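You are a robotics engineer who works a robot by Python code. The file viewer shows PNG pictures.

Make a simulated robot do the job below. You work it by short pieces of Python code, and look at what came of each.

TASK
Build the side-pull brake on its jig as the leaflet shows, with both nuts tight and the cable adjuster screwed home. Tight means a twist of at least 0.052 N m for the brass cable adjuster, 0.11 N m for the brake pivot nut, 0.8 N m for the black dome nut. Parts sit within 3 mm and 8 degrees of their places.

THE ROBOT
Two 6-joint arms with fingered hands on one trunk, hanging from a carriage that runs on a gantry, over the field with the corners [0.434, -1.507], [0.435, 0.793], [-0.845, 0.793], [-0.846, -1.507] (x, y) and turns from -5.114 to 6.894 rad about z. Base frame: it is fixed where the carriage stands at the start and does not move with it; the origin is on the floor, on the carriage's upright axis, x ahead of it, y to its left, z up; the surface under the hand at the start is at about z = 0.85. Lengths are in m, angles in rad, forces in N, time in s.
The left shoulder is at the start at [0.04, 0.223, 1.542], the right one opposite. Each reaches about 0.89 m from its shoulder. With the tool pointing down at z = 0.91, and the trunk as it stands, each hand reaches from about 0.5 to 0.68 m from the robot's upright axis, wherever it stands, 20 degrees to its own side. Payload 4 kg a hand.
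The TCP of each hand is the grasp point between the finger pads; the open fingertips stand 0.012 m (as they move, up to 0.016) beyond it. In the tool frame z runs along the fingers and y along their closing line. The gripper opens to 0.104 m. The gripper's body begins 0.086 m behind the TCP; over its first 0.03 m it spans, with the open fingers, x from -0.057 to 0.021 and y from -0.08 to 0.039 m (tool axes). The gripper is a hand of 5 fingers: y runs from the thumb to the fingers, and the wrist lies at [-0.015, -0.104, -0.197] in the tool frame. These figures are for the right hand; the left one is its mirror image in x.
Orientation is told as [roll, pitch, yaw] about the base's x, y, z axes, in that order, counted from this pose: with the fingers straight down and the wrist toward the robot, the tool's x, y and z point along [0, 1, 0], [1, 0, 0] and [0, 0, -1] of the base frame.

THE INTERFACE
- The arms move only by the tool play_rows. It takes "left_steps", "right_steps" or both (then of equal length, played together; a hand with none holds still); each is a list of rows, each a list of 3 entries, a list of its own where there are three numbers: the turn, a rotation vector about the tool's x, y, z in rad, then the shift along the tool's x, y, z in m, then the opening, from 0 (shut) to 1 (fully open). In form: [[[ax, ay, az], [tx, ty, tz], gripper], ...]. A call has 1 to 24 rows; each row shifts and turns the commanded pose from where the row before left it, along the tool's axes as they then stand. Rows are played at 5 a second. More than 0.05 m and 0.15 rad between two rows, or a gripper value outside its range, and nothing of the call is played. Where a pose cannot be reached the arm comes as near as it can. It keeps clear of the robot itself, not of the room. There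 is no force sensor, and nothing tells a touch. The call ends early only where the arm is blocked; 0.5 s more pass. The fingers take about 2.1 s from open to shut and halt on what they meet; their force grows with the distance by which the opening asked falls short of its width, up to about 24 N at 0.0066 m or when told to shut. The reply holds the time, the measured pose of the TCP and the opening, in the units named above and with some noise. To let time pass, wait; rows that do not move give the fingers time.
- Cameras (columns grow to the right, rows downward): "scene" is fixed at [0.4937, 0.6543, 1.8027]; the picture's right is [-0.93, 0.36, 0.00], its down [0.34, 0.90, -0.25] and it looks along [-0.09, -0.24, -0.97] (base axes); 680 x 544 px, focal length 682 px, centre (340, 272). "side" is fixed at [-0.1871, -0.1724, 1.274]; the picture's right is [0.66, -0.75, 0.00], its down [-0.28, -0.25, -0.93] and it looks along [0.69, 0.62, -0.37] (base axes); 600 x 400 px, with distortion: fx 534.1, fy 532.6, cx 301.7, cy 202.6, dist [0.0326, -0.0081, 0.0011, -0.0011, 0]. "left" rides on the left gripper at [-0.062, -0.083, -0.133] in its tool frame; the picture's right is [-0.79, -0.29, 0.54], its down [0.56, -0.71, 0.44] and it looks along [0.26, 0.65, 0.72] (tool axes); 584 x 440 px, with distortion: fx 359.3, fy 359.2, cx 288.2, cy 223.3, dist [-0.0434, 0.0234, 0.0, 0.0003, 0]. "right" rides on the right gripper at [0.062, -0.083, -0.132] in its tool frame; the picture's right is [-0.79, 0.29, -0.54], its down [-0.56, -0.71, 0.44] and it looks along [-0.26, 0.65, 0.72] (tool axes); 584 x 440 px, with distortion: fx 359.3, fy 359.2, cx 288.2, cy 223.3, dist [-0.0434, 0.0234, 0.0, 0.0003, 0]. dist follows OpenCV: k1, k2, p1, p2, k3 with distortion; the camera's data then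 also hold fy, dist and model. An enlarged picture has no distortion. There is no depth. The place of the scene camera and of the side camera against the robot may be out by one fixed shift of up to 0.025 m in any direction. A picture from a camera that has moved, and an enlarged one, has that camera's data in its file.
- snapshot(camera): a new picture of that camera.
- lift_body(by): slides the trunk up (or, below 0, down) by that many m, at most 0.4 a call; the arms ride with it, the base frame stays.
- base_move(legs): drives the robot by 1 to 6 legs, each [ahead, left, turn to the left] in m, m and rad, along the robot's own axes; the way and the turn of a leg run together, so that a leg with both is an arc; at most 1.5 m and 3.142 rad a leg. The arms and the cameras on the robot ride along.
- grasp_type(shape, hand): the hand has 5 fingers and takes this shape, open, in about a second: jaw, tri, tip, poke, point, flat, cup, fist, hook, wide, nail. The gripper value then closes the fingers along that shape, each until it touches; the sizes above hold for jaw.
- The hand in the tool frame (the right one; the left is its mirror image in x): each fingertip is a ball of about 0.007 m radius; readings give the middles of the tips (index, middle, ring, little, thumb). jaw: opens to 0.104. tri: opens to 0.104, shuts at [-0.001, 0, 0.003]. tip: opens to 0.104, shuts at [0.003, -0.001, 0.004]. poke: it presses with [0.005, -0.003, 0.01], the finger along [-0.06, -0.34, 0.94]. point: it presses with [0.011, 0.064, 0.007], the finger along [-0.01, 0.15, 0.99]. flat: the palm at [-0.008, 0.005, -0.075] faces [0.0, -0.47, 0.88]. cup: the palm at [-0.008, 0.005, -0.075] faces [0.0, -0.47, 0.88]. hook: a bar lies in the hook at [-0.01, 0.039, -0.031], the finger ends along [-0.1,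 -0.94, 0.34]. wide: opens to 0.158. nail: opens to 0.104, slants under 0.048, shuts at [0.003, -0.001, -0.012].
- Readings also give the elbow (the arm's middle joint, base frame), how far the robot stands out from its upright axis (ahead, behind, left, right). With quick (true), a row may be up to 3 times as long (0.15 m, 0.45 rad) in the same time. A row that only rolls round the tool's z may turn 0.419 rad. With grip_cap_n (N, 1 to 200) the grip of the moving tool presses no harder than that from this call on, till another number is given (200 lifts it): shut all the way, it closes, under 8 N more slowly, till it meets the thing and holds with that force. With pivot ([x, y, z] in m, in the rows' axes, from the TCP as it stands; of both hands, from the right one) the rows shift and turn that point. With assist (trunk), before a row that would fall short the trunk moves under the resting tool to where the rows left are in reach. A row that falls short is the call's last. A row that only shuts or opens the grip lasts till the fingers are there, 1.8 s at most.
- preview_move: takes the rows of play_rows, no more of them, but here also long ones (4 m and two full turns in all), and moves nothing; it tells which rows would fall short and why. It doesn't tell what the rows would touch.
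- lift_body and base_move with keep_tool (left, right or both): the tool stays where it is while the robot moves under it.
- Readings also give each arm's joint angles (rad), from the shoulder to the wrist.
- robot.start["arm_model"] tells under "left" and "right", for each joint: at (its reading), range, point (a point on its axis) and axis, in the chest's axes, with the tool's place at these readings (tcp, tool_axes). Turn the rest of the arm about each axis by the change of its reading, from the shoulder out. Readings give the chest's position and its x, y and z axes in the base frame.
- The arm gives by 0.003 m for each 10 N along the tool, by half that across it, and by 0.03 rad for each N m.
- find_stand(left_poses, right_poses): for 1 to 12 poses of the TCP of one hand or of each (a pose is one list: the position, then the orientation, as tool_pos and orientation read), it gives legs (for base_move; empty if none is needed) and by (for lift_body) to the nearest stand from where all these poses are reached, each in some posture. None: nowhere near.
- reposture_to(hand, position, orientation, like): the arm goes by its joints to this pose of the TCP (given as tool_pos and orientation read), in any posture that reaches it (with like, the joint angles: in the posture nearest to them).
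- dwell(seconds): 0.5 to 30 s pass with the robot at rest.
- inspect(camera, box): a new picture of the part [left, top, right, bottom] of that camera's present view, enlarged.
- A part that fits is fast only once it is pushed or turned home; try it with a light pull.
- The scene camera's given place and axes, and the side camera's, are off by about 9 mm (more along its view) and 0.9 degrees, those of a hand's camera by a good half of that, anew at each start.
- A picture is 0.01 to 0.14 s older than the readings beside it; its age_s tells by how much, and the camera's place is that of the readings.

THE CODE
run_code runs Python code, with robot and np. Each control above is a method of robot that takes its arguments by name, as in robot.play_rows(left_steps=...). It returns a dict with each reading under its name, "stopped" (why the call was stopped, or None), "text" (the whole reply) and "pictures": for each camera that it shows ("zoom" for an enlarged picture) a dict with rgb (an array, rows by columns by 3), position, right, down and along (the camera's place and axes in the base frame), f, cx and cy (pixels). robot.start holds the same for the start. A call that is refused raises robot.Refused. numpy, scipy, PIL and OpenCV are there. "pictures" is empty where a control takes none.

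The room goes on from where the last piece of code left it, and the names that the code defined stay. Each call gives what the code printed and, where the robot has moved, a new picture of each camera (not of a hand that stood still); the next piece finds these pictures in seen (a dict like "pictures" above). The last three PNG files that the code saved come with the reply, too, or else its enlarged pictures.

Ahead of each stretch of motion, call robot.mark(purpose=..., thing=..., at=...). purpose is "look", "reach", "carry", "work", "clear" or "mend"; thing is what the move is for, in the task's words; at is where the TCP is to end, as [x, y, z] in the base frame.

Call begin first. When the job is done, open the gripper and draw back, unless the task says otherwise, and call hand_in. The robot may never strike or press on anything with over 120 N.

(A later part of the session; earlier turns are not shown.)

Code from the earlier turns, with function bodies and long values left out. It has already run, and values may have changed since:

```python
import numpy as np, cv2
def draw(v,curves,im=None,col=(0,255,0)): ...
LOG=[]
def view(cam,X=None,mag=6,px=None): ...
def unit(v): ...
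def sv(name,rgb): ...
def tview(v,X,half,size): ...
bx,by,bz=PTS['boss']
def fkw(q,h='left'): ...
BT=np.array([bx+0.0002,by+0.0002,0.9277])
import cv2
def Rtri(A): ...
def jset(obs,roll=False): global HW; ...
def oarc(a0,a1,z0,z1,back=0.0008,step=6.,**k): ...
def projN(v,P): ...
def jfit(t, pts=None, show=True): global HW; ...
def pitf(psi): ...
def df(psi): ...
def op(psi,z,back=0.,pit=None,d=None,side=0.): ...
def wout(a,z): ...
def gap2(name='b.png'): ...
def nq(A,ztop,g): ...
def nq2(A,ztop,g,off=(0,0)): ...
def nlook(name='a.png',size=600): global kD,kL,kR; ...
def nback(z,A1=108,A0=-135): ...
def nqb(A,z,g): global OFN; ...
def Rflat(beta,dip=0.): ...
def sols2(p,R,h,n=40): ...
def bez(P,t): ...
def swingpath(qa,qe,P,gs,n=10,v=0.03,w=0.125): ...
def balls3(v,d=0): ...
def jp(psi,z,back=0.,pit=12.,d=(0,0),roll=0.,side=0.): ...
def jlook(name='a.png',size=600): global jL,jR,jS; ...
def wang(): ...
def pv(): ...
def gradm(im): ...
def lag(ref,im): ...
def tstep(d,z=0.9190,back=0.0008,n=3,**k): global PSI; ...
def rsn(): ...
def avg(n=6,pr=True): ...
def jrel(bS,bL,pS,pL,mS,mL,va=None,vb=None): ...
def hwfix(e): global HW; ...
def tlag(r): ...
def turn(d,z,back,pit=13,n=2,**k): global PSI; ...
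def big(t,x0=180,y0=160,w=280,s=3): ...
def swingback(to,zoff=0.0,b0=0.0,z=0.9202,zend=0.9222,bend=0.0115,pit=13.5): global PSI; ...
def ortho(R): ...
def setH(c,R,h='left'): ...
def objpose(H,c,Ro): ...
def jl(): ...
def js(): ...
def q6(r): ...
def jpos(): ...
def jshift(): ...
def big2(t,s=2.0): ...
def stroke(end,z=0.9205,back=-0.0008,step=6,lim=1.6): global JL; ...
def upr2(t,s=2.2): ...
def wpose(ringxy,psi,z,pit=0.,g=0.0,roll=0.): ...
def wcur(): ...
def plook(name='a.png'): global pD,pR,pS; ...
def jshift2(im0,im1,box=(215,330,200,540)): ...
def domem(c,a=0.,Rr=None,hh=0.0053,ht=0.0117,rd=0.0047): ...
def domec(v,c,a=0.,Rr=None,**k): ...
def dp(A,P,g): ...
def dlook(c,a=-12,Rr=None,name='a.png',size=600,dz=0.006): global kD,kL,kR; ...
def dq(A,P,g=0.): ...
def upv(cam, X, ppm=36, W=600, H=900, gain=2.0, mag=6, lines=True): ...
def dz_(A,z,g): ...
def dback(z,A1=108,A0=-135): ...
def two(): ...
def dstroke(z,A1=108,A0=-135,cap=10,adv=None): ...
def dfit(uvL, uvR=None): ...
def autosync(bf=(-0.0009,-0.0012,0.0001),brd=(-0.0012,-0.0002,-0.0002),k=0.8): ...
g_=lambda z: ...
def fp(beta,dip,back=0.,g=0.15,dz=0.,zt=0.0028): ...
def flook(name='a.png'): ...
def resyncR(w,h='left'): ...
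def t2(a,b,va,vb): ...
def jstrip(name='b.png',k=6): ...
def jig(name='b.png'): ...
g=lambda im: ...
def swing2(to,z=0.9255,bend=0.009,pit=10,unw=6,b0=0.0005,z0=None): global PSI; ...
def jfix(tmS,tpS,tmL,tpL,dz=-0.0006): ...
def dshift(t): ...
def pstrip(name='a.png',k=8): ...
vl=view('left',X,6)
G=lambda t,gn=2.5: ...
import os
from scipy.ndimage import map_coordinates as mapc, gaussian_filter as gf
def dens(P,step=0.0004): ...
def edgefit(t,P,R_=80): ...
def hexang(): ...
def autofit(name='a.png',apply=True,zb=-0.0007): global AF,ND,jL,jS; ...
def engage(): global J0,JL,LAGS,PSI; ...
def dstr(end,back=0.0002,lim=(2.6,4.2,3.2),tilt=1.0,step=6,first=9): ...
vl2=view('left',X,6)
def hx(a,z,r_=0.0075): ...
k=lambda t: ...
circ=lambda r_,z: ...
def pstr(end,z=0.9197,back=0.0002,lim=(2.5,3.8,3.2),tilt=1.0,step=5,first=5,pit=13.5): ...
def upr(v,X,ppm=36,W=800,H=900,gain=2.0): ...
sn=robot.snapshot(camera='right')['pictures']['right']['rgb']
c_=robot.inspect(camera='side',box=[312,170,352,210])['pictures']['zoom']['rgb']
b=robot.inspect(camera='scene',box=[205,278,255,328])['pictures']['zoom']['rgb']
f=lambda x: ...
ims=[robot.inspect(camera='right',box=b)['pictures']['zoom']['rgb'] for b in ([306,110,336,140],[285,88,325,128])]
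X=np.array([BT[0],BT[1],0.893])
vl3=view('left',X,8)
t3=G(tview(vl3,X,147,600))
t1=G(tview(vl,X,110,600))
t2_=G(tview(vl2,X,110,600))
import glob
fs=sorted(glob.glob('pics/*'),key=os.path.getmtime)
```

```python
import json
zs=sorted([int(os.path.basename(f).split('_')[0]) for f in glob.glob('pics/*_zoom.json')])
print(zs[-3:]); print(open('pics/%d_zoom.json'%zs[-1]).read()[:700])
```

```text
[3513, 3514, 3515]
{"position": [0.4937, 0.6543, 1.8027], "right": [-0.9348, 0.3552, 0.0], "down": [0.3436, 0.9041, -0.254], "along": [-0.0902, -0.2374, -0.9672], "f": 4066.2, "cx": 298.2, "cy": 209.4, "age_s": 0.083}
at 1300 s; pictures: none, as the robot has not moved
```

```python
X=np.array([BT[0],BT[1],0.8945]); out=[]
for i in zs[-420:]:
    j=json.load(open('pics/%d_zoom.json'%i)); o=np.array(j['position'])
    if np.linalg.norm(o-X)>0.3: continue
    d=X-o; u=j['cx']+j['f']*(d@j['right'])/(d@j['along']); w=j['cy']+j['f']*(d@j['down'])/(d@j['along'])
    if 60<u<520 and 30<w<420: out.append((i,round(np.degrees(np.arctan2(d[1],d[0]))),round(u),round(w)))
print(len(out),out)
```

```text
87 [(2830, -88, 473, 340), (2841, -88, 473, 364), (2873, -87, 495, 362), (2886, -87, 502, 370), (2906, -86, 481, 398), (2916, -87, 486, 365), (2929, -87, 477, 355), (2942, -87, 471, 356), (2994, 58, 228, 33), (2998, 58, 222, 33), (3119, 12, 260, 32), (3172, 60, 238, 59), (3174, 60, 232, 71), (3177, 60, 257, 172), (3184, 53, 236, 60), (3209, 34, 261, 38), (3210, 34, 261, 38), (3227, 24, 270, 185), (3250, 6, 254, 33), (3251, 6, 254, 33), (3255, 6, 254, 33), (3264, 8, 245, 34), (3265, 8, 245, 34), (3269, 10, 248, 34), (3270, 10, 248, 34), (3279, 14, 261, 45), (3280, 14, 261, 45), (3284, 14, 261, 45), (3286, 14, 280, 290), (3303, 73, 235, 70), (3308, 73, 232, 70), (3311, 73, 232, 70), (3344, 30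, 248, 30), (3345, 30, 248, 30), (3359, 13, 260, 32), (3360, 13, 260, 32), (3364, 6, 247, 33), (3365, 6, 247, 33), (3369, 1, 251, 31), (3370, 1, 251, 31), (3374, 1, 251, 31), (3379, 1, 273, 267), (3386, 73, 225, 143), (3392, 72, 238, 73), (3393, 72, 238, 73), (3397, 72, 238, 79), (3401, 68, 252, 83), (3402, 68, 252, 83), (3406, 66, 250, 82), (3407, 66, 250, 82), (3411, 64, 236, 81), (3412, 64, 236, 81), (3416, 62, 231, 69), (3417, 62, 231, 69), (3421, 61, 238, 68), (3422, 61, 238, 68), (3426, 59, 232, 80), (3427, 59, 232, 80), (3431, 56, 248, 69), (3432, 56, 248, 69), (3436, 53, 244, 77), (3437, 53, 244, 77), (3441, 53, 244, 83), (3445, 48, 244, 88), (3446, 48, 244, 88), (3450, 43, 248, 73), (3451, 43, 248, 73), (3455, 38, 242, 66), (3456, 38, 242, 66), (3460, 32, 230, 89), (3461, 32, 230, 89), (3465, 27, 241, 81), (3466, 27, 241, 81), (3470, 22, 239, 88), (3471, 22, 239, 88), (3475, 17, 236, 84), (3476, 17, 236, 84), (3480, 12, 233, 81), (3481, 12, 233, 81), (3485, 7, 240, 91), (3486, 7, 240, 91), (3490, 2, 224, 78), (3491, 2, 224, 78), (3495, 0, 236, 83), (3496, 0, 236, 83), (3500, 0, 236, 88), (3514, 17, 234, 303)]
at 1300 s; pictures: none, as the robot has not moved
```

```python
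from PIL import Image
def ld(i):
    j=json.load(open('pics/%d_zoom.json'%i)); j['rgb']=np.array(Image.open('pics/%d_zoom.png'%i).convert('RGB')); return j
def pj(j,P):
    d=np.asarray(P)-np.array(j['position']); return np.array([j['cx']+j['f']*(d@j['right'])/(d@j['along']),j['cy']+j['f']*(d@j['down'])/(d@j['along'])])
def collar(i):
    j=ld(i); u,w=pj(j,X); M=np.float32([[2.5,0,225-2.5*u],[0,2.5,190-2.5*w]]); im=cv2.warpAffine(j['rgb'],M,(450,260),flags=cv2.INTER_CUBIC)
    im=(255*np.clip(im/255.*3,0,1)**0.8).astype(np.uint8).copy(); d=X-np.array(j['position']); cv2.putText(im,'%d az%d'%(i,np.degrees(np.arctan2(d[1],d[0]))),(5,20),0,0.6,(255,0,0),2); return im
sel=[3177,3227,3286,3379,3386,3397,3411,3421,3431,3436,3445,3450,3455,3460,3470,3480,3490,3500,3514,3184]
ims=[collar(i) for i in sel]; sv('a.png',np.vstack([np.hstack(ims[i:i+4]) for i in range(0,20,4)]))
```

```text
at 1300 s; pictures: a.png
```

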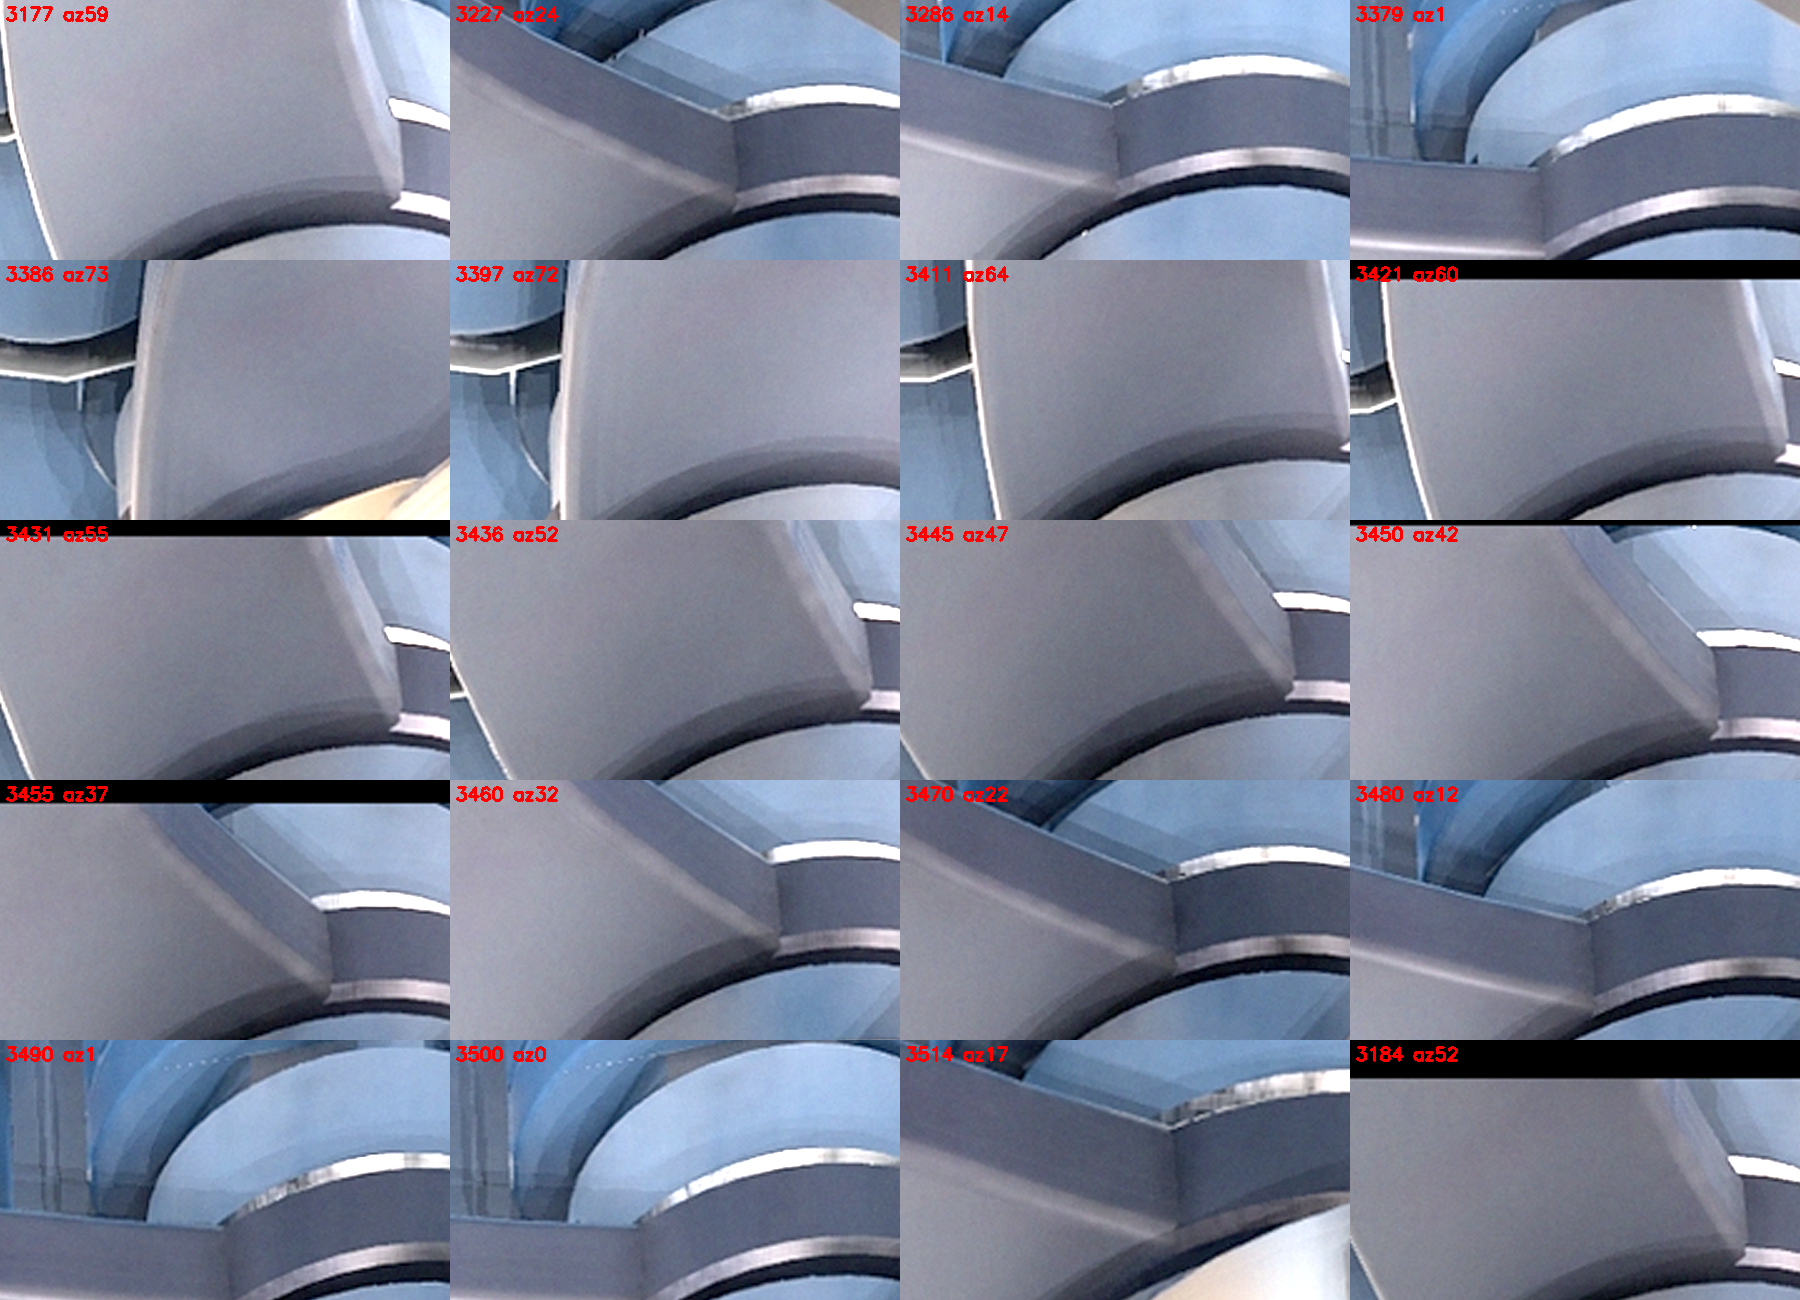

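```python
def collar(i,s=3.2):
    j=ld(i); u,w=pj(j,X); s=s*2155/j['f']; M=np.float32([[s,0,330-s*u],[0,s,400-s*w]]); im=cv2.warpAffine(j['rgb'],M,(900,420),flags=cv2.INTER_CUBIC)
    im=(255*np.clip(im/255.*3.2,0,1)**0.8).astype(np.uint8).copy(); d=X-np.array(j['position']); cv2.putText(im,'%d az%d'%(i,np.degrees(np.arctan2(d[1],d[0]))),(5,20),0,0.6,(255,0,0),2); return im
ims=[collar(i) for i in (3227,3286,3379,3500,3514,3177)]; sv('a.png',np.vstack([np.hstack(ims[i:i+2]) for i in range(0,6,2)]))
```

```text
at 1300 s; pictures: a.png
```

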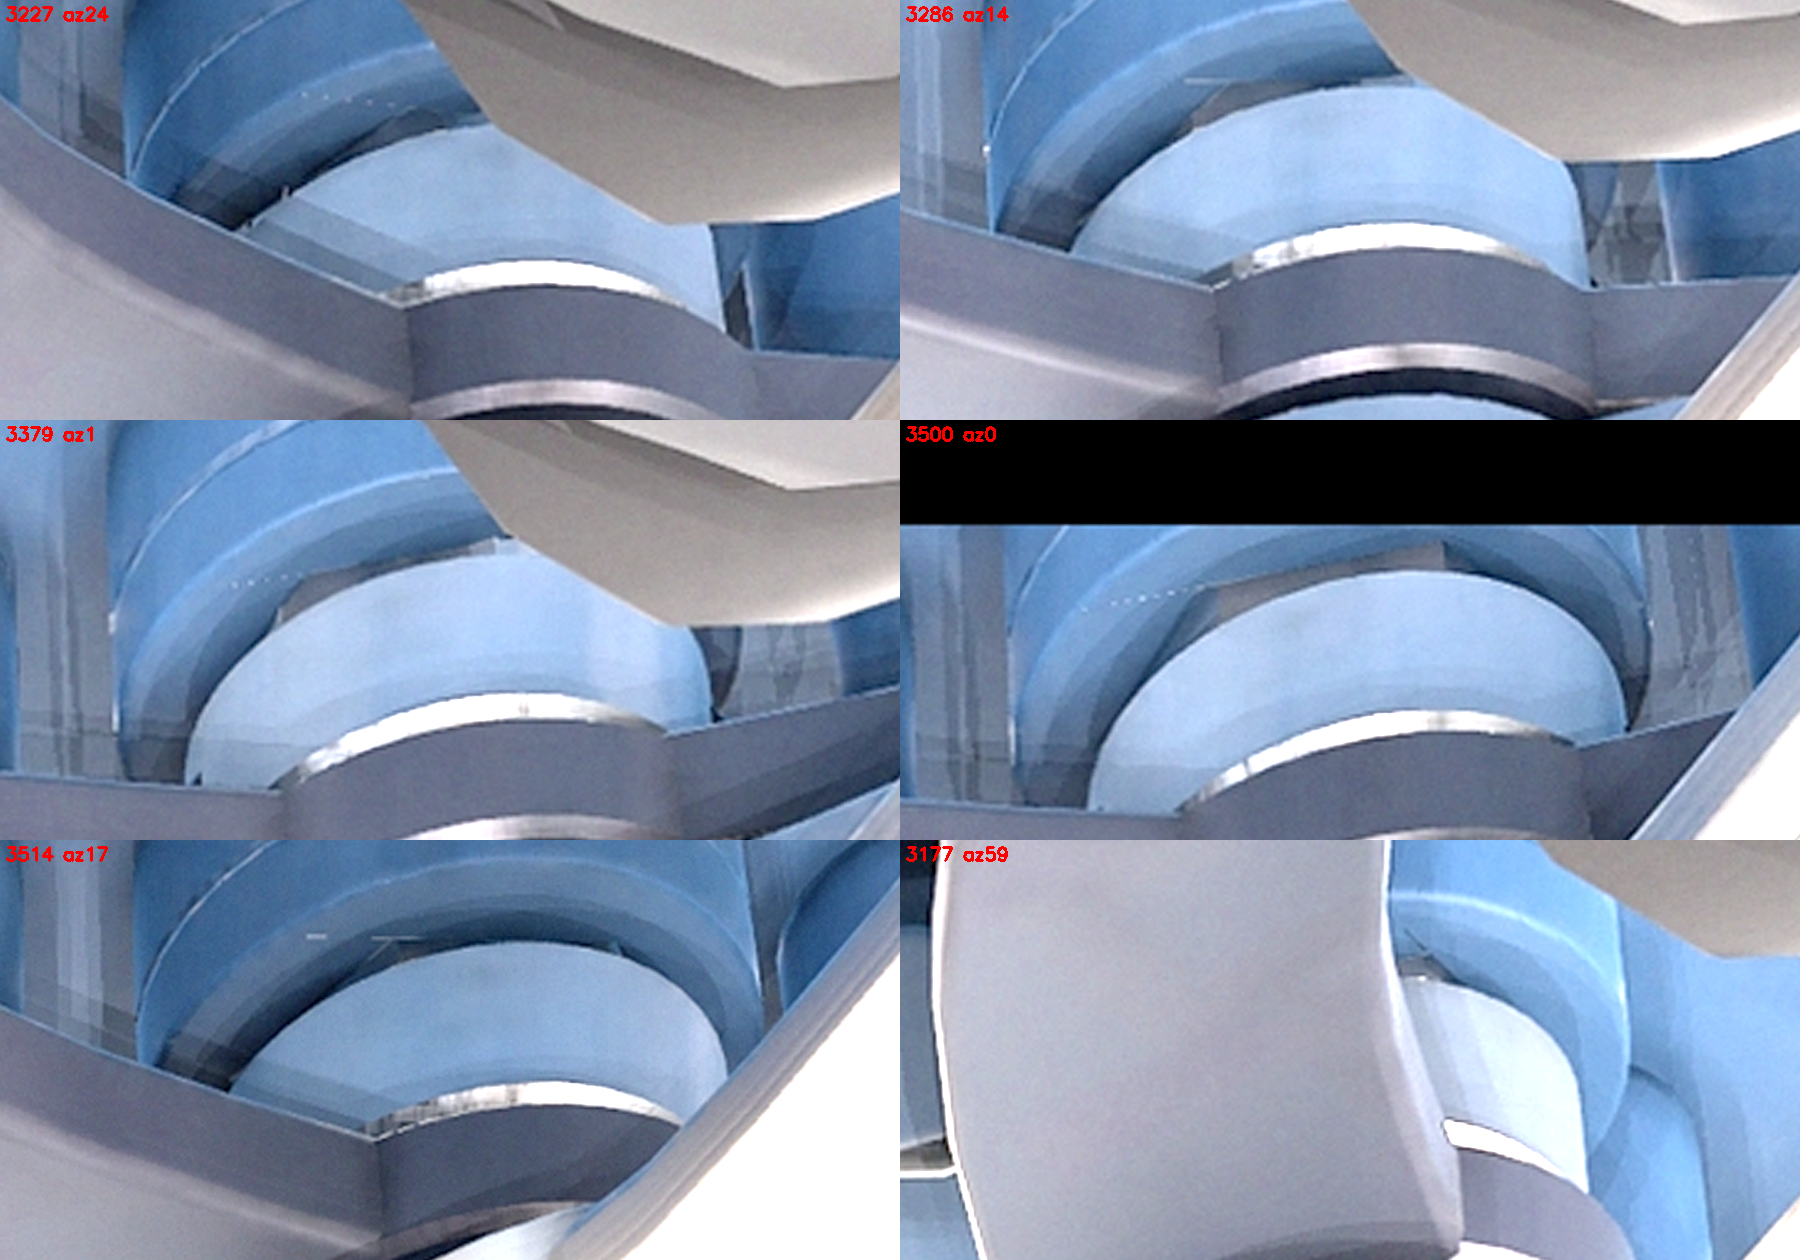

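```python
Xq=np.array([BT[0],BT[1],0.924]); out=[]
for i in zs[-560:]:
    j=json.load(open('pics/%d_zoom.json'%i)); o=np.array(j['position'])
    if np.linalg.norm(o-[0.369,-0.132,1.081])>0.01: continue
    u,w=pj(j,Xq)
    if 60<u<520 and 60<w<380 and j['f']>1700: out.append((i,int(j['f'])))
print(out)
def upj(i,W=450,H=860,ppm=30):
    j=ld(i); o=np.array(j['position']); d=unit((Xq-o)*[1,1,0]); s=np.array([d[1],-d[0],0]); cs=[(-1,-1),(1,-1),(1,1),(-1,1)]
    src=np.float32([pj(j,Xq+s*a*W/2/ppm*1e-3-np.array([0,0,b*H/2/ppm*1e-3])) for a,b in cs])
    M=cv2.getPerspectiveTransform(np.float32([[0,0],[W,0],[W,H],[0,H]]),src)
    im=cv2.warpPerspective(j['rgb'],M,(W,H),flags=cv2.INTER_CUBIC|cv2.WARP_INVERSE_MAP); im=(255*np.clip(im/255.*1.9,0,1)**0.75).astype(np.uint8).copy(); cv2.putText(im,str(i),(5,20),0,0.6,(255,0,0),2); return im
ims=[cv2.resize(upj(i,W=600),(180,258)) for i,_ in out]
while len(ims)%10: ims.append(np.zeros_like(ims[0]))
sv('a.png',np.vstack([np.hstack(ims[i:i+10]) for i in range(0,len(ims),10)]))
```

```text
[(2553, 2111), (2557, 2084), (2564, 2084), (2570, 2112), (2575, 2109), (2620, 2112), (2624, 2084), (2662, 2084), (2666, 2084), (2668, 2111), (2676, 2112), (2686, 2084), (2711, 2084), (2727, 2112), (2741, 2105), (2795, 2082), (2799, 2084), (2803, 2084), (2808, 2109), (2813, 2109), (2816, 2112), (2821, 2109), (2823, 2112), (2829, 2109), (2844, 2084), (2848, 2109), (2852, 2109), (2856, 2109), (2863, 2109), (2876, 2109), (2889, 2109), (2902, 2109), (2904, 2112), (2919, 2109), (2932, 2109), (2945, 2109), (2973, 2107), (2977, 2107), (2984, 2080), (2987, 2112), (2992, 2109), (2996, 2082), (3001, 2082), (3020, 2112), (3054, 2112), (3083, 2112), (3117, 2112), (3151, 2112), (3156, 1752), (3162, 2082), (3166, 1752), (3170, 2109), (3176, 2111), (3182, 2109),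 (3222, 2112), (3226, 2111), (3253, 2082), (3282, 2112), (3301, 2082), (3372, 2082), (3381, 2089), (3395, 2114), (3439, 2084), (3498, 2109), (3504, 2084)]
at 1300 s; pictures: a.png
```

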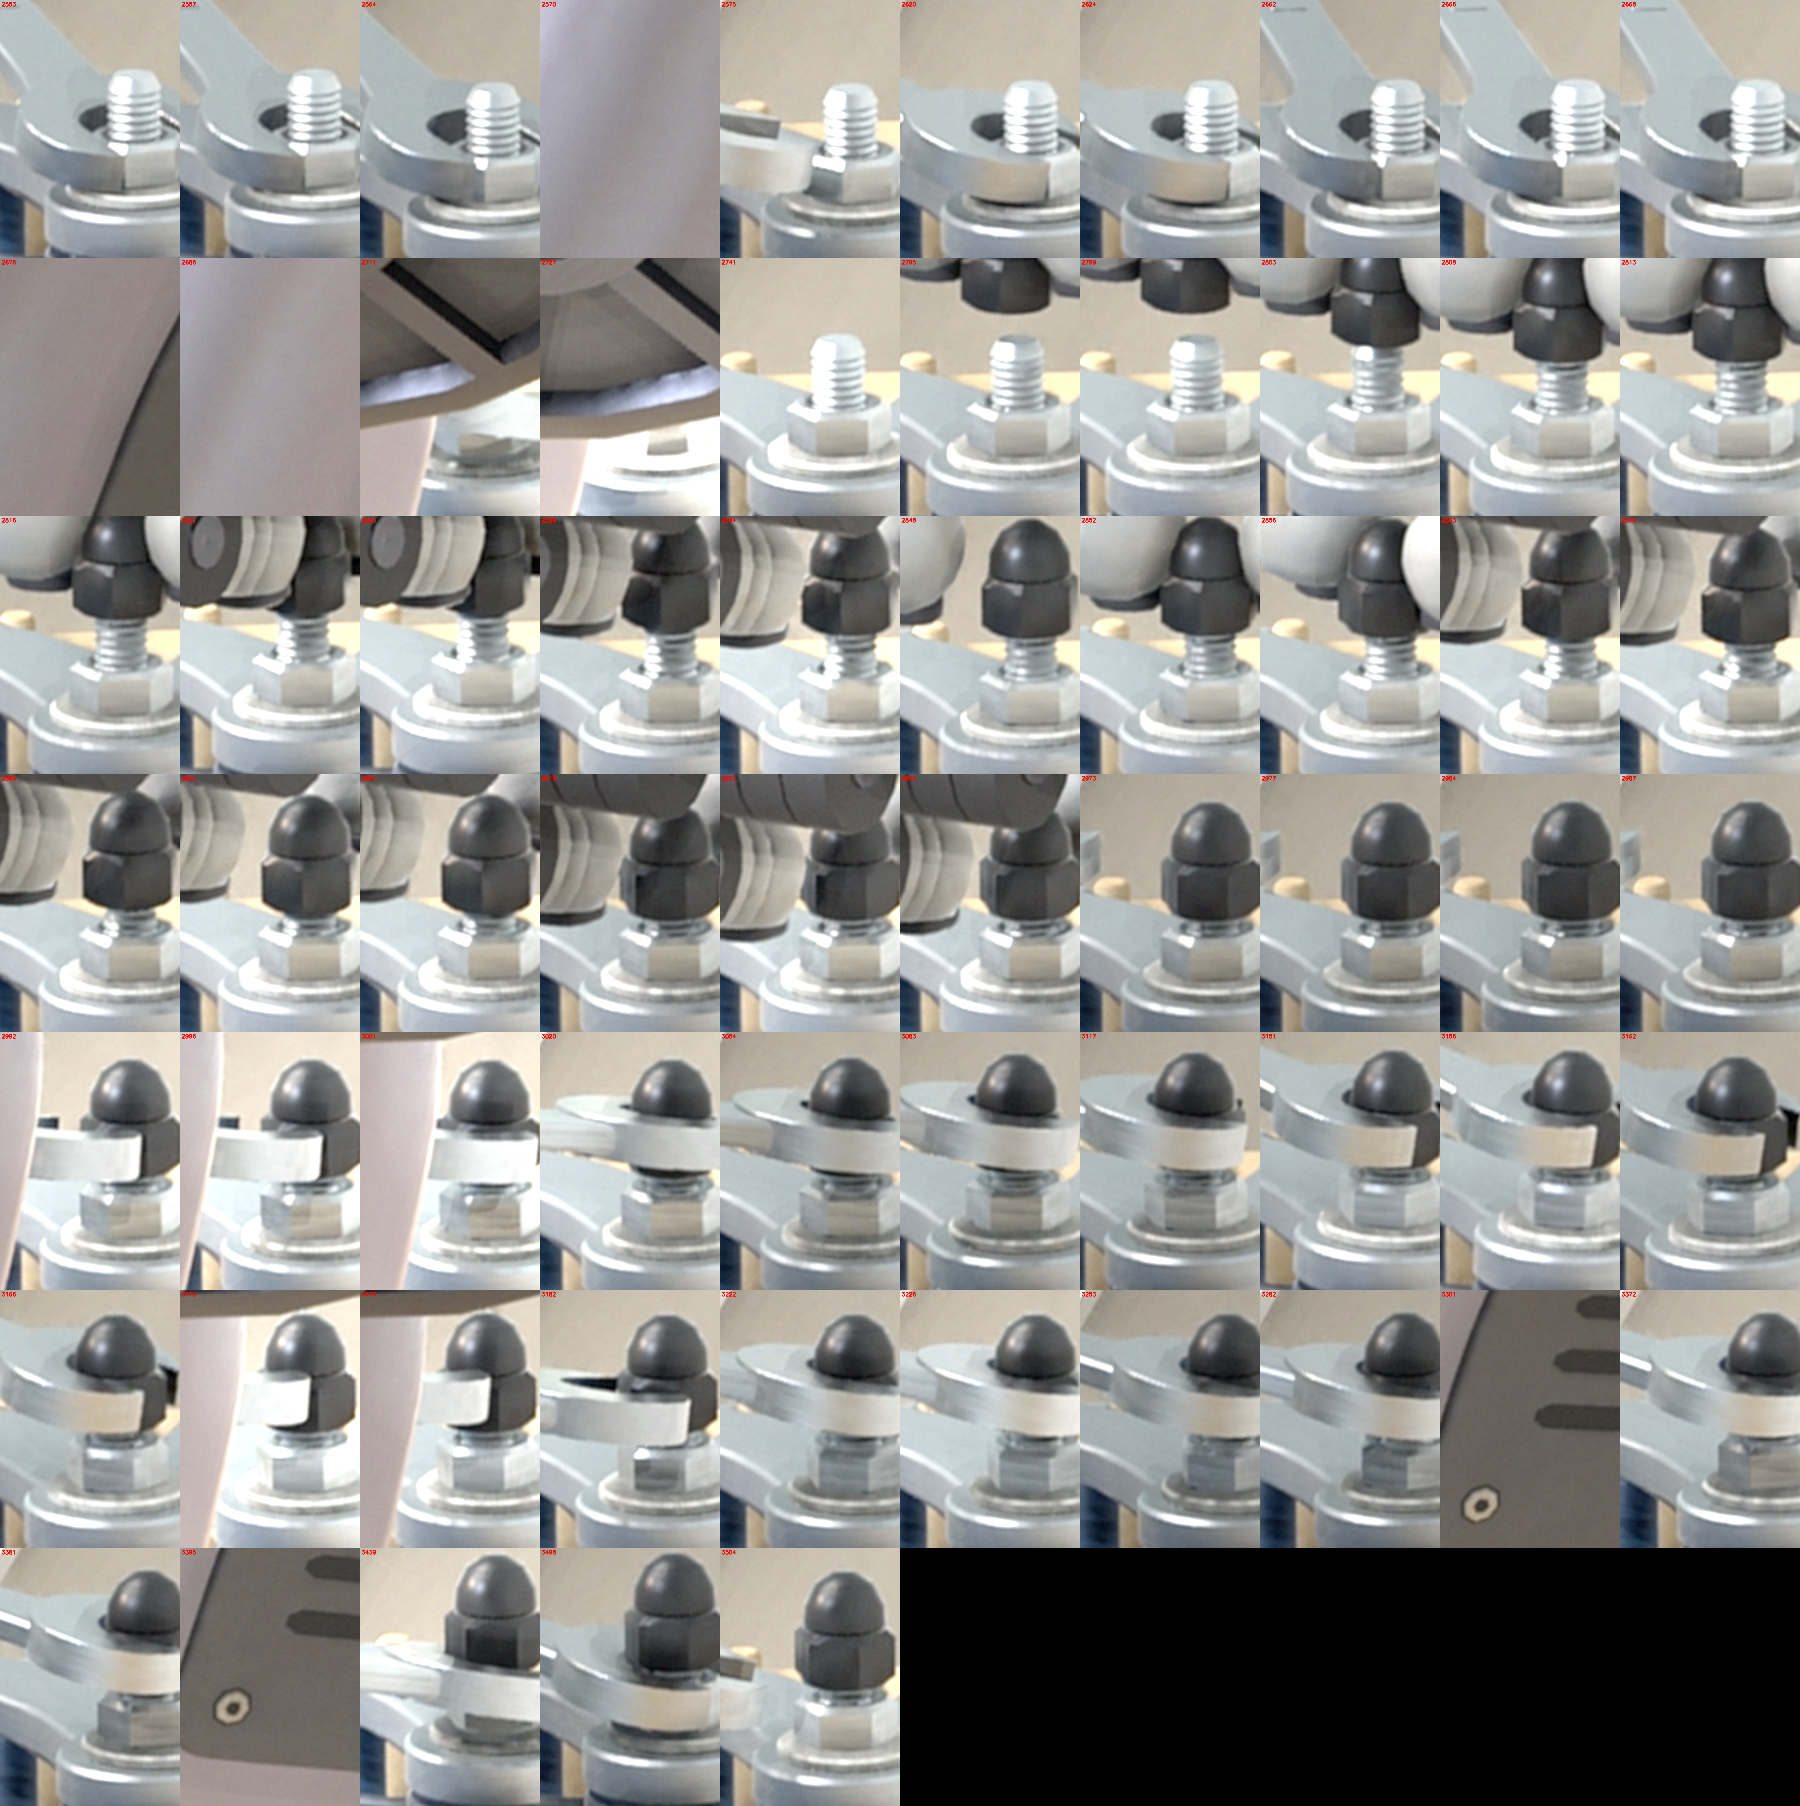

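```python
Xq=np.array([BT[0]+0.002,BT[1],0.923])
A_=[upj(i,W=600,H=1000,ppm=32) for i in (2987,3170,3504)]
gr=lambda im:gf(cv2.cvtColor(im,cv2.COLOR_RGB2GRAY).astype(np.float32),2)
def mt(a,b,box):
    x0,y0,x1,y1=box; cc=cv2.matchTemplate(gr(b),gr(a)[y0:y1,x0:x1],cv2.TM_CCOEFF_NORMED); _,mx,_,lc=cv2.minMaxLoc(cc); return lc[0]-x0,lc[1]-y0,round(mx,2)
for i in (2973,2977,2984,2992,3020,3054,3083,3117,3151,3162,3170,3182,3222,3253,3282,3372,3439,3498,3504):
    b=upj(i,W=600,H=1000,ppm=32); d=mt(A_[0],b,(200,60,500,300)); h=mt(A_[0],b,(100,740,520,900)); print(i,'dome',d,'hub',h,'rel dz mm',round(-(d[1]-h[1])/32,2))
sv('a.png',np.hstack(A_))
```

```text
2973 dome (-1, 2, 1.0) hub (1, 2, 0.98) rel dz mm 0.0
2977 dome (-1, 2, 1.0) hub (1, 2, 0.98) rel dz mm 0.0
2984 dome (1, 0, 1.0) hub (2, 1, 0.97) rel dz mm 0.03
2992 dome (-5, 0, 0.99) hub (-4, 0, 0.91) rel dz mm 0.0
3020 dome (0, 0, 0.98) hub (-5, 1, 0.78) rel dz mm 0.03
3054 dome (-6, -5, 0.97) hub (-10, -6, 0.8) rel dz mm -0.03
3083 dome (-56, -19, 0.96) hub (-54, -21, 0.82) rel dz mm -0.06
3117 dome (-64, -24, 0.97) hub (-58, -26, 0.91) rel dz mm -0.06
3151 dome (3, -33, 0.92) hub (6, -34, 0.84) rel dz mm -0.03
3162 dome (-56, -9, 0.93) hub (-55, -9, 0.9) rel dz mm 0.0
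3170 dome (-21, 1, 0.82) hub (-22, -13, 0.88) rel dz mm -0.44
3182 dome (-16, -9, 0.99) hub (-23, -9, 0.85) rel dz mm 0.0
3222 dome (10, -10, 0.97) hub (14, -11, 0.88) rel dz mm -0.03
3253 dome (56, -13, 0.97) hub (61, -13, 0.84) rel dz mm 0.0
3282 dome (46, -18, 0.98) hub (50, -18, 0.91) rel dz mm 0.0
3372 dome (57, -19, 0.96) hub (60, -21, 0.87) rel dz mm -0.06
3439 dome (14, -60, 0.95) hub (-11, -74, 0.29) rel dz mm -0.44
3498 dome (8, -60, 0.91) hub (10, -73, 0.59) rel dz mm -0.41
3504 dome (-26, -15, 0.99) hub (-21, -13, 0.91) rel dz mm 0.06
at 1300 s; pictures: a.png
```

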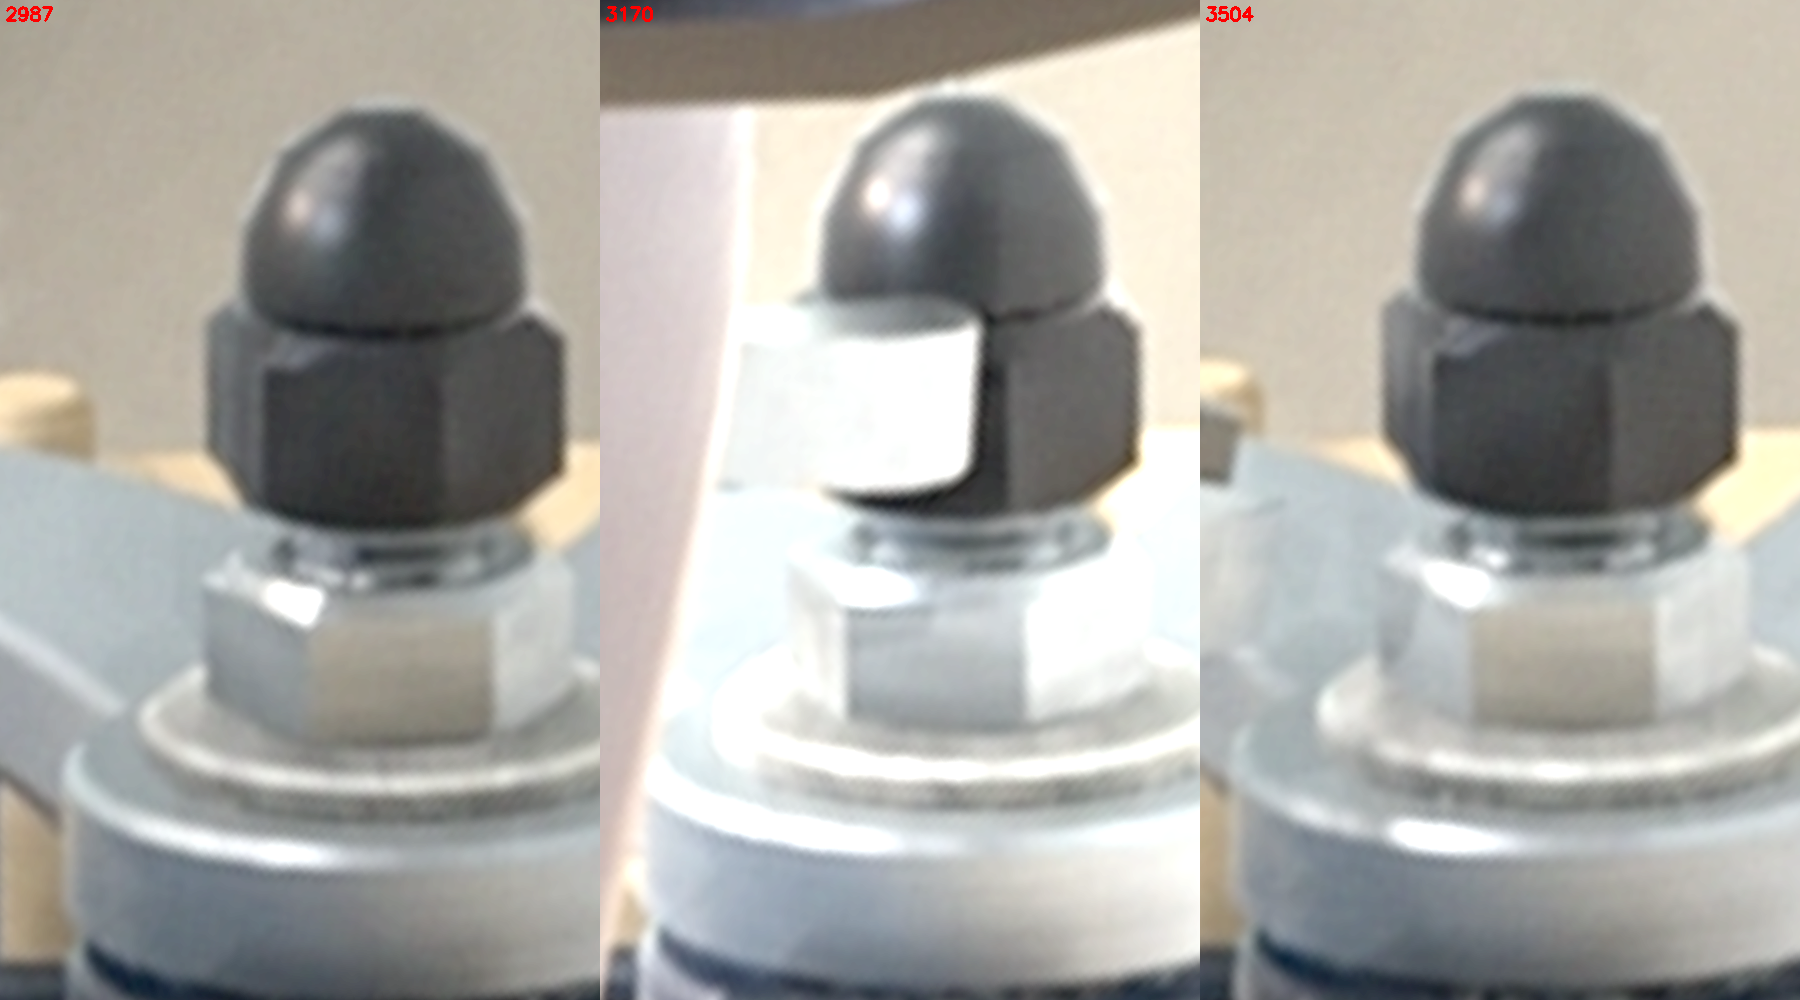

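```python
print(type(LOG),len(LOG)); x=LOG[-1]; print(type(x), x.keys() if isinstance(x,dict) else [type(k) for k in x])
print(str(x)[:1500])
```

```text
<class 'list'> 644
<class 'dict'> dict_keys(['stopped', 'time_s', 'left_tool_pos', 'left_orientation', 'left_width', 'left_shape', 'left_fingertips', 'left_joint angles', 'left_elbow', 'right_tool_pos', 'right_orientation', 'right_width', 'right_shape', 'right_fingertips', 'right_joint angles', 'right_elbow', "left joints allow a turn about the tool's z of", 'trunk travel left (down, up)', 'robot x, y, heading', 'stands out', 'chest position', 'chest axes', 'cmd', 'n'])
{'stopped': None, 'time_s': 1300.4, 'left_tool_pos': [0.2772, 0.4768, 0.9445], 'left_orientation': [-0.737, 1.22, -2.79], 'left_width': 0.0, 'left_shape': 'tri', 'left_fingertips': [[-0.0071, 0.0053, 0.0037], [0.0104, 0.0052, 0.0034], [0.0266, -0.0041, -0.0667], [0.0428, -0.007, -0.0703], [0.0002, -0.0069, 0.0017]], 'left_joint angles': [-0.614, 0.103, 0.0, 1.969, -0.63, -1.274, -1.955], 'left_elbow': [-0.0622, 0.2671, 1.1455], 'right_tool_pos': [0.4496, -0.0274, 0.9784], 'right_orientation': [-0.027, -0.285, 1.426], 'right_width': 0.1038, 'right_shape': 'jaw', 'right_fingertips': [[0.0112, 0.0577, 0.0025], [-0.0098, 0.0583, 0.0038], [-0.0308, 0.0591, 0.0002], [-0.0547, 0.0553, -0.0176], [-0.0003, -0.0592, 0.0024]], 'right_joint angles': [-0.051, 0.044, 0.0, 1.695, -2.185, 1.456, 1.716], 'right_elbow': [0.1296, -0.2276, 1.0983], "left joints allow a turn about the tool's z of": [1.745, -0.873], 'trunk travel left (down, up)': [-0.616, 0.184], 'robot x, y, heading': [0.0715, 0.0129, 0.021], 'stands out': [0.446, 0.197, 0.479, 0.29], 'chest position': [0.0741, 0.0097, 1.4422], 'chest axes': [[0.9998, 0.0209, -0.0001], [-0.0209, 0.9998, 0.0001], [0.0001, -0.0001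, 1.0]], 'cmd': {'left': (array([0.2775, 0.4743, 0.9458]), array([[ 0.8484, -0.3171,  0.4239],
       [-0.479 , -0.1187,  0.8698],
       [-0.2255, -0.941 , -0.2525]])), 'right': (array([ 0.4508, -0.0277,  0.9797]), array([[-0.9881,  0.1381,  0.0673],
       [ 0.1514,  0.9497,  0.2741],
       [-0.0261,  0.281 , -0.9593]]
at 1300 s; pictures: none, as the robot has not moved
```

```python
rows=[]
for x in LOG:
    if x.get('left_shape')!='tri' or 'cmd' not in x: continue
    p,R=x['cmd']['left']; d=np.array([bx,by])-p[:2]
    if not 0.095<np.hypot(*d)<0.112 or p[2]<0.935 or p[2]>0.955: continue
    f=np.arctan2(d[1],d[0]); tv=np.array([-np.sin(f),np.cos(f),0]); rad=np.array([np.cos(f),np.sin(f),0])
    q=np.array(x['left_joint angles']); q=np.r_[q[:2],q[3:]]; pf=np.array(fkw(q,'left')[0]); pr=np.array(x['left_tool_pos'])
    tp=np.array(x['left_fingertips'])
    rows.append((x['n'],x['time_s'],np.degrees(f),-(pf-p-[0,-0.0012,0])@tv*1e3,-(pr-p)@tv*1e3,(pf-p-[0,-0.0012,0])@rad*1e3,(pr-p)@rad*1e3))
rows=np.array(rows); print(len(rows))
for r_ in rows:
    if r_[0]<562: print('%d t%.0f psi %.1f  fk %.1f rd %.1f | in %.1f %.1f'%tuple(r_))
```

```text
163
2 t3 psi 111.9  fk 69.2 rd -0.4 | in -7.4 -0.8
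7 t10 psi 110.8  fk 68.4 rd -0.5 | in -4.6 0.1
395 t919 psi -28.1  fk -0.7 rd 0.4 | in -2.0 -1.1
396 t920 psi -28.2  fk -0.8 rd 0.4 | in -2.6 -3.5
397 t922 psi -36.2  fk -0.3 rd 0.2 | in -2.8 -1.4
398 t923 psi -40.1  fk -0.1 rd 1.6 | in -2.5 -1.3
399 t924 psi -44.1  fk 0.7 rd 1.7 | in -2.7 -2.2
400 t925 psi -48.2  fk 1.0 rd 1.6 | in -3.2 -2.1
401 t927 psi -52.2  fk 1.3 rd 3.1 | in -3.1 -2.1
402 t928 psi -56.2  fk 1.1 rd 2.0 | in -3.2 -2.2
403 t930 psi -60.2  fk 1.9 rd 3.5 | in -2.8 -1.6
404 t931 psi -64.2  fk 1.7 rd 3.1 | in -2.5 -1.3
405 t932 psi -68.2  fk 2.4 rd 3.0 | in -2.5 -2.7
406 t933 psi -72.2  fk 1.8 rd 3.5 | in -2.0 -1.1
407 t934 psi -67.2  fk 2.0 rd 2.0 | in -2.3 -2.3
411 t943 psi 54.8  fk -1.2 rd -1.0 | in -3.1 -6.4
413 t945 psi 55.4  fk -2.0 rd -0.8 | in -0.5 -3.7
415 t947 psi 55.3  fk -1.7 rd -0.5 | in 1.8 -0.4
416 t948 psi 54.8  fk -1.3 rd -1.0 | in 1.1 -0.6
417 t949 psi 48.8  fk -1.7 rd -0.8 | in 1.1 -0.9
418 t950 psi 42.8  fk -2.2 rd -1.8 | in 1.0 -0.2
419 t951 psi 36.8  fk -2.0 rd -2.9 | in 1.6 0.5
420 t952 psi 30.7  fk -2.2 rd -0.3 | in 0.9 -1.1
421 t953 psi 24.7  fk -1.7 rd -0.6 | in 0.7 -0.4
422 t954 psi 18.6  fk -1.5 rd -0.4 | in 1.0 -0.4
423 t955 psi 12.6  fk -2.5 rd -1.0 | in 0.6 -1.0
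424 t955 psi 6.6  fk -1.8 rd -1.5 | in 0.1 -1.1
425 t956 psi 0.6  fk -2.7 rd -1.0 | in -0.3 -1.0
426 t957 psi -5.5  fk -2.1 rd -1.0 | in -1.0 -0.8
427 t958 psi -11.5  fk -3.3 rd -1.7 | in -1.0 -0.2
428 t959 psi -17.5  fk -2.4 rd -0.8 | in -0.7 0.0
429 t960 psi -23.6  fk -2.1 rd -0.2 | in -1.2 -0.4
430 t961 psi -29.6  fk -2.7 rd -1.8 | in -1.9 -1.3
431 t962 psi -35.6  fk -1.4 rd -0.2 | in -2.9 -1.1
432 t963 psi -41.6  fk -2.0 rd -0.6 | in -2.1 -3.3
433 t964 psi -47.6  fk -1.1 rd 0.2 | in -2.9 -1.7
434 t964 psi -53.6  fk -1.0 rd -0.2 | in -3.2 -2.2
435 t966 psi -59.6  fk -1.2 rd -1.6 | in -2.9 -1.6
436 t966 psi -65.6  fk -1.3 rd 1.4 | in -3.1 -1.8
437 t967 psi -71.7  fk -0.3 rd 1.3 | in -3.8 -2.8
440 t975 psi 56.5  fk -1.0 rd -1.6 | in 1.9 0.3
441 t976 psi 56.0  fk -1.5 rd -2.1 | in 1.9 -0.8
442 t977 psi 49.9  fk -0.7 rd -1.0 | in 0.9 0.1
443 t978 psi 43.9  fk -1.9 rd -0.8 | in 0.5 0.1
444 t979 psi 37.9  fk -1.3 rd -0.3 | in 0.0 -0.9
445 t980 psi 31.9  fk -0.9 rd -0.1 | in -0.3 -0.1
446 t981 psi 25.8  fk -2.3 rd -0.3 | in 0.7 -0.2
447 t982 psi 19.8  fk -1.0 rd -0.6 | in 0.3 0.6
448 t983 psi 13.8  fk -1.2 rd -0.1 | in -0.6 -0.6
449 t983 psi 7.8  fk -1.4 rd -0.8 | in -0.4 0.1
450 t984 psi 1.7  fk -1.1 rd 1.5 | in -1.1 -1.6
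451 t985 psi -4.3  fk -0.4 rd 1.5 | in -1.1 -2.3
452 t986 psi -6.8  fk -0.8 rd 0.1 | in -0.7 -0.4
453 t987 psi -12.8  fk -0.5 rd 0.7 | in -0.9 -1.4
454 t988 psi -18.9  fk -0.4 rd 0.8 | in -1.5 -0.9
455 t989 psi -24.9  fk 0.0 rd 2.2 | in -1.7 -1.6
456 t990 psi -30.9  fk -0.4 rd 1.8 | in -2.3 -0.5
457 t990 psi -36.9  fk 0.2 rd 2.1 | in -2.2 -1.0
458 t992 psi -42.9  fk -0.0 rd 2.4 | in -2.5 -0.8
459 t992 psi -48.9  fk 1.2 rd 1.8 | in -1.7 0.1
460 t993 psi -55.0  fk -0.3 rd 2.1 | in -2.6 -0.6
461 t994 psi -61.0  fk 0.8 rd 4.1 | in -2.7 -0.7
462 t995 psi -67.0  fk 1.2 rd 2.3 | in -2.3 -0.9
463 t996 psi -62.0  fk 0.8 rd 1.4 | in -3.1 -2.0
466 t1005 psi 7.7  fk -2.0 rd -1.7 | in -0.9 -1.6
467 t1006 psi 1.7  fk -1.1 rd 0.3 | in -0.8 -1.6
468 t1007 psi -4.4  fk -1.6 rd 0.0 | in -1.3 -2.0
469 t1009 psi -10.4  fk -2.1 rd -1.3 | in -1.8 -1.0
470 t1010 psi -16.4  fk -2.1 rd 0.4 | in -1.5 -1.3
471 t1011 psi -22.4  fk -1.3 rd -0.0 | in -2.9 -1.8
472 t1012 psi -28.4  fk -1.6 rd 0.0 | in -2.1 -1.8
473 t1012 psi -34.5  fk -1.1 rd 0.7 | in -2.9 -1.9
474 t1013 psi -40.6  fk -1.0 rd -0.0 | in -2.6 -2.4
475 t1014 psi -46.6  fk -0.4 rd 0.8 | in -3.7 -2.7
476 t1015 psi -52.6  fk 0.2 rd 1.5 | in -4.0 -2.6
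477 t1017 psi -58.6  fk 1.1 rd 1.8 | in -3.2 -2.1
478 t1018 psi -64.6  fk 0.9 rd 1.8 | in -2.9 -2.1
479 t1018 psi -70.6  fk 0.0 rd 2.5 | in -3.7 -2.6
480 t1019 psi -72.6  fk 1.6 rd 1.7 | in -3.7 -1.7
483 t1026 psi 56.4  fk -0.1 rd 0.4 | in 1.5 -0.3
484 t1028 psi 55.9  fk -0.5 rd -0.1 | in 1.9 0.2
485 t1028 psi 48.8  fk -0.0 rd 0.4 | in 1.5 -0.1
486 t1029 psi 41.8  fk 0.0 rd 0.1 | in 1.5 0.8
487 t1030 psi 34.7  fk 1.4 rd 3.0 | in 1.3 -0.0
488 t1032 psi 38.8  fk -0.4 rd 0.5 | in 0.6 -0.6
at 1300 s; pictures: none, as the robot has not moved
```

```python
out=[]
for i in zs:
    if not 2150<i<2760: continue
    j=json.load(open('pics/%d_zoom.json'%i)); o=np.array(j['position'])
    if np.linalg.norm(o-[0.369,-0.132,1.081])>0.01: continue
    u,w=pj(j,Xq)
    if 60<u<520 and 60<w<380 and j['f']>1700: out.append(i)
print(len(out))
Xq=np.array([BT[0]+0.002,BT[1],0.922])
ims=[cv2.resize(upj(i,W=700,H=800),(180,206)) for i in out[-80:]]
while len(ims)%10: ims.append(np.zeros_like(ims[0]))
sv('a.png',np.vstack([np.hstack(ims[i:i+10]) for i in range(0,len(ims),10)])); print(out[-80:])
```

```text
57
[2157, 2163, 2169, 2180, 2183, 2193, 2201, 2204, 2211, 2220, 2226, 2234, 2236, 2269, 2275, 2281, 2287, 2292, 2306, 2322, 2326, 2330, 2334, 2338, 2346, 2347, 2355, 2361, 2367, 2373, 2381, 2387, 2393, 2407, 2427, 2452, 2458, 2462, 2467, 2473, 2477, 2502, 2553, 2557, 2564, 2570, 2575, 2620, 2624, 2662, 2666, 2668, 2676, 2686, 2711, 2727, 2741]
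at 1300 s; pictures: a.png
```

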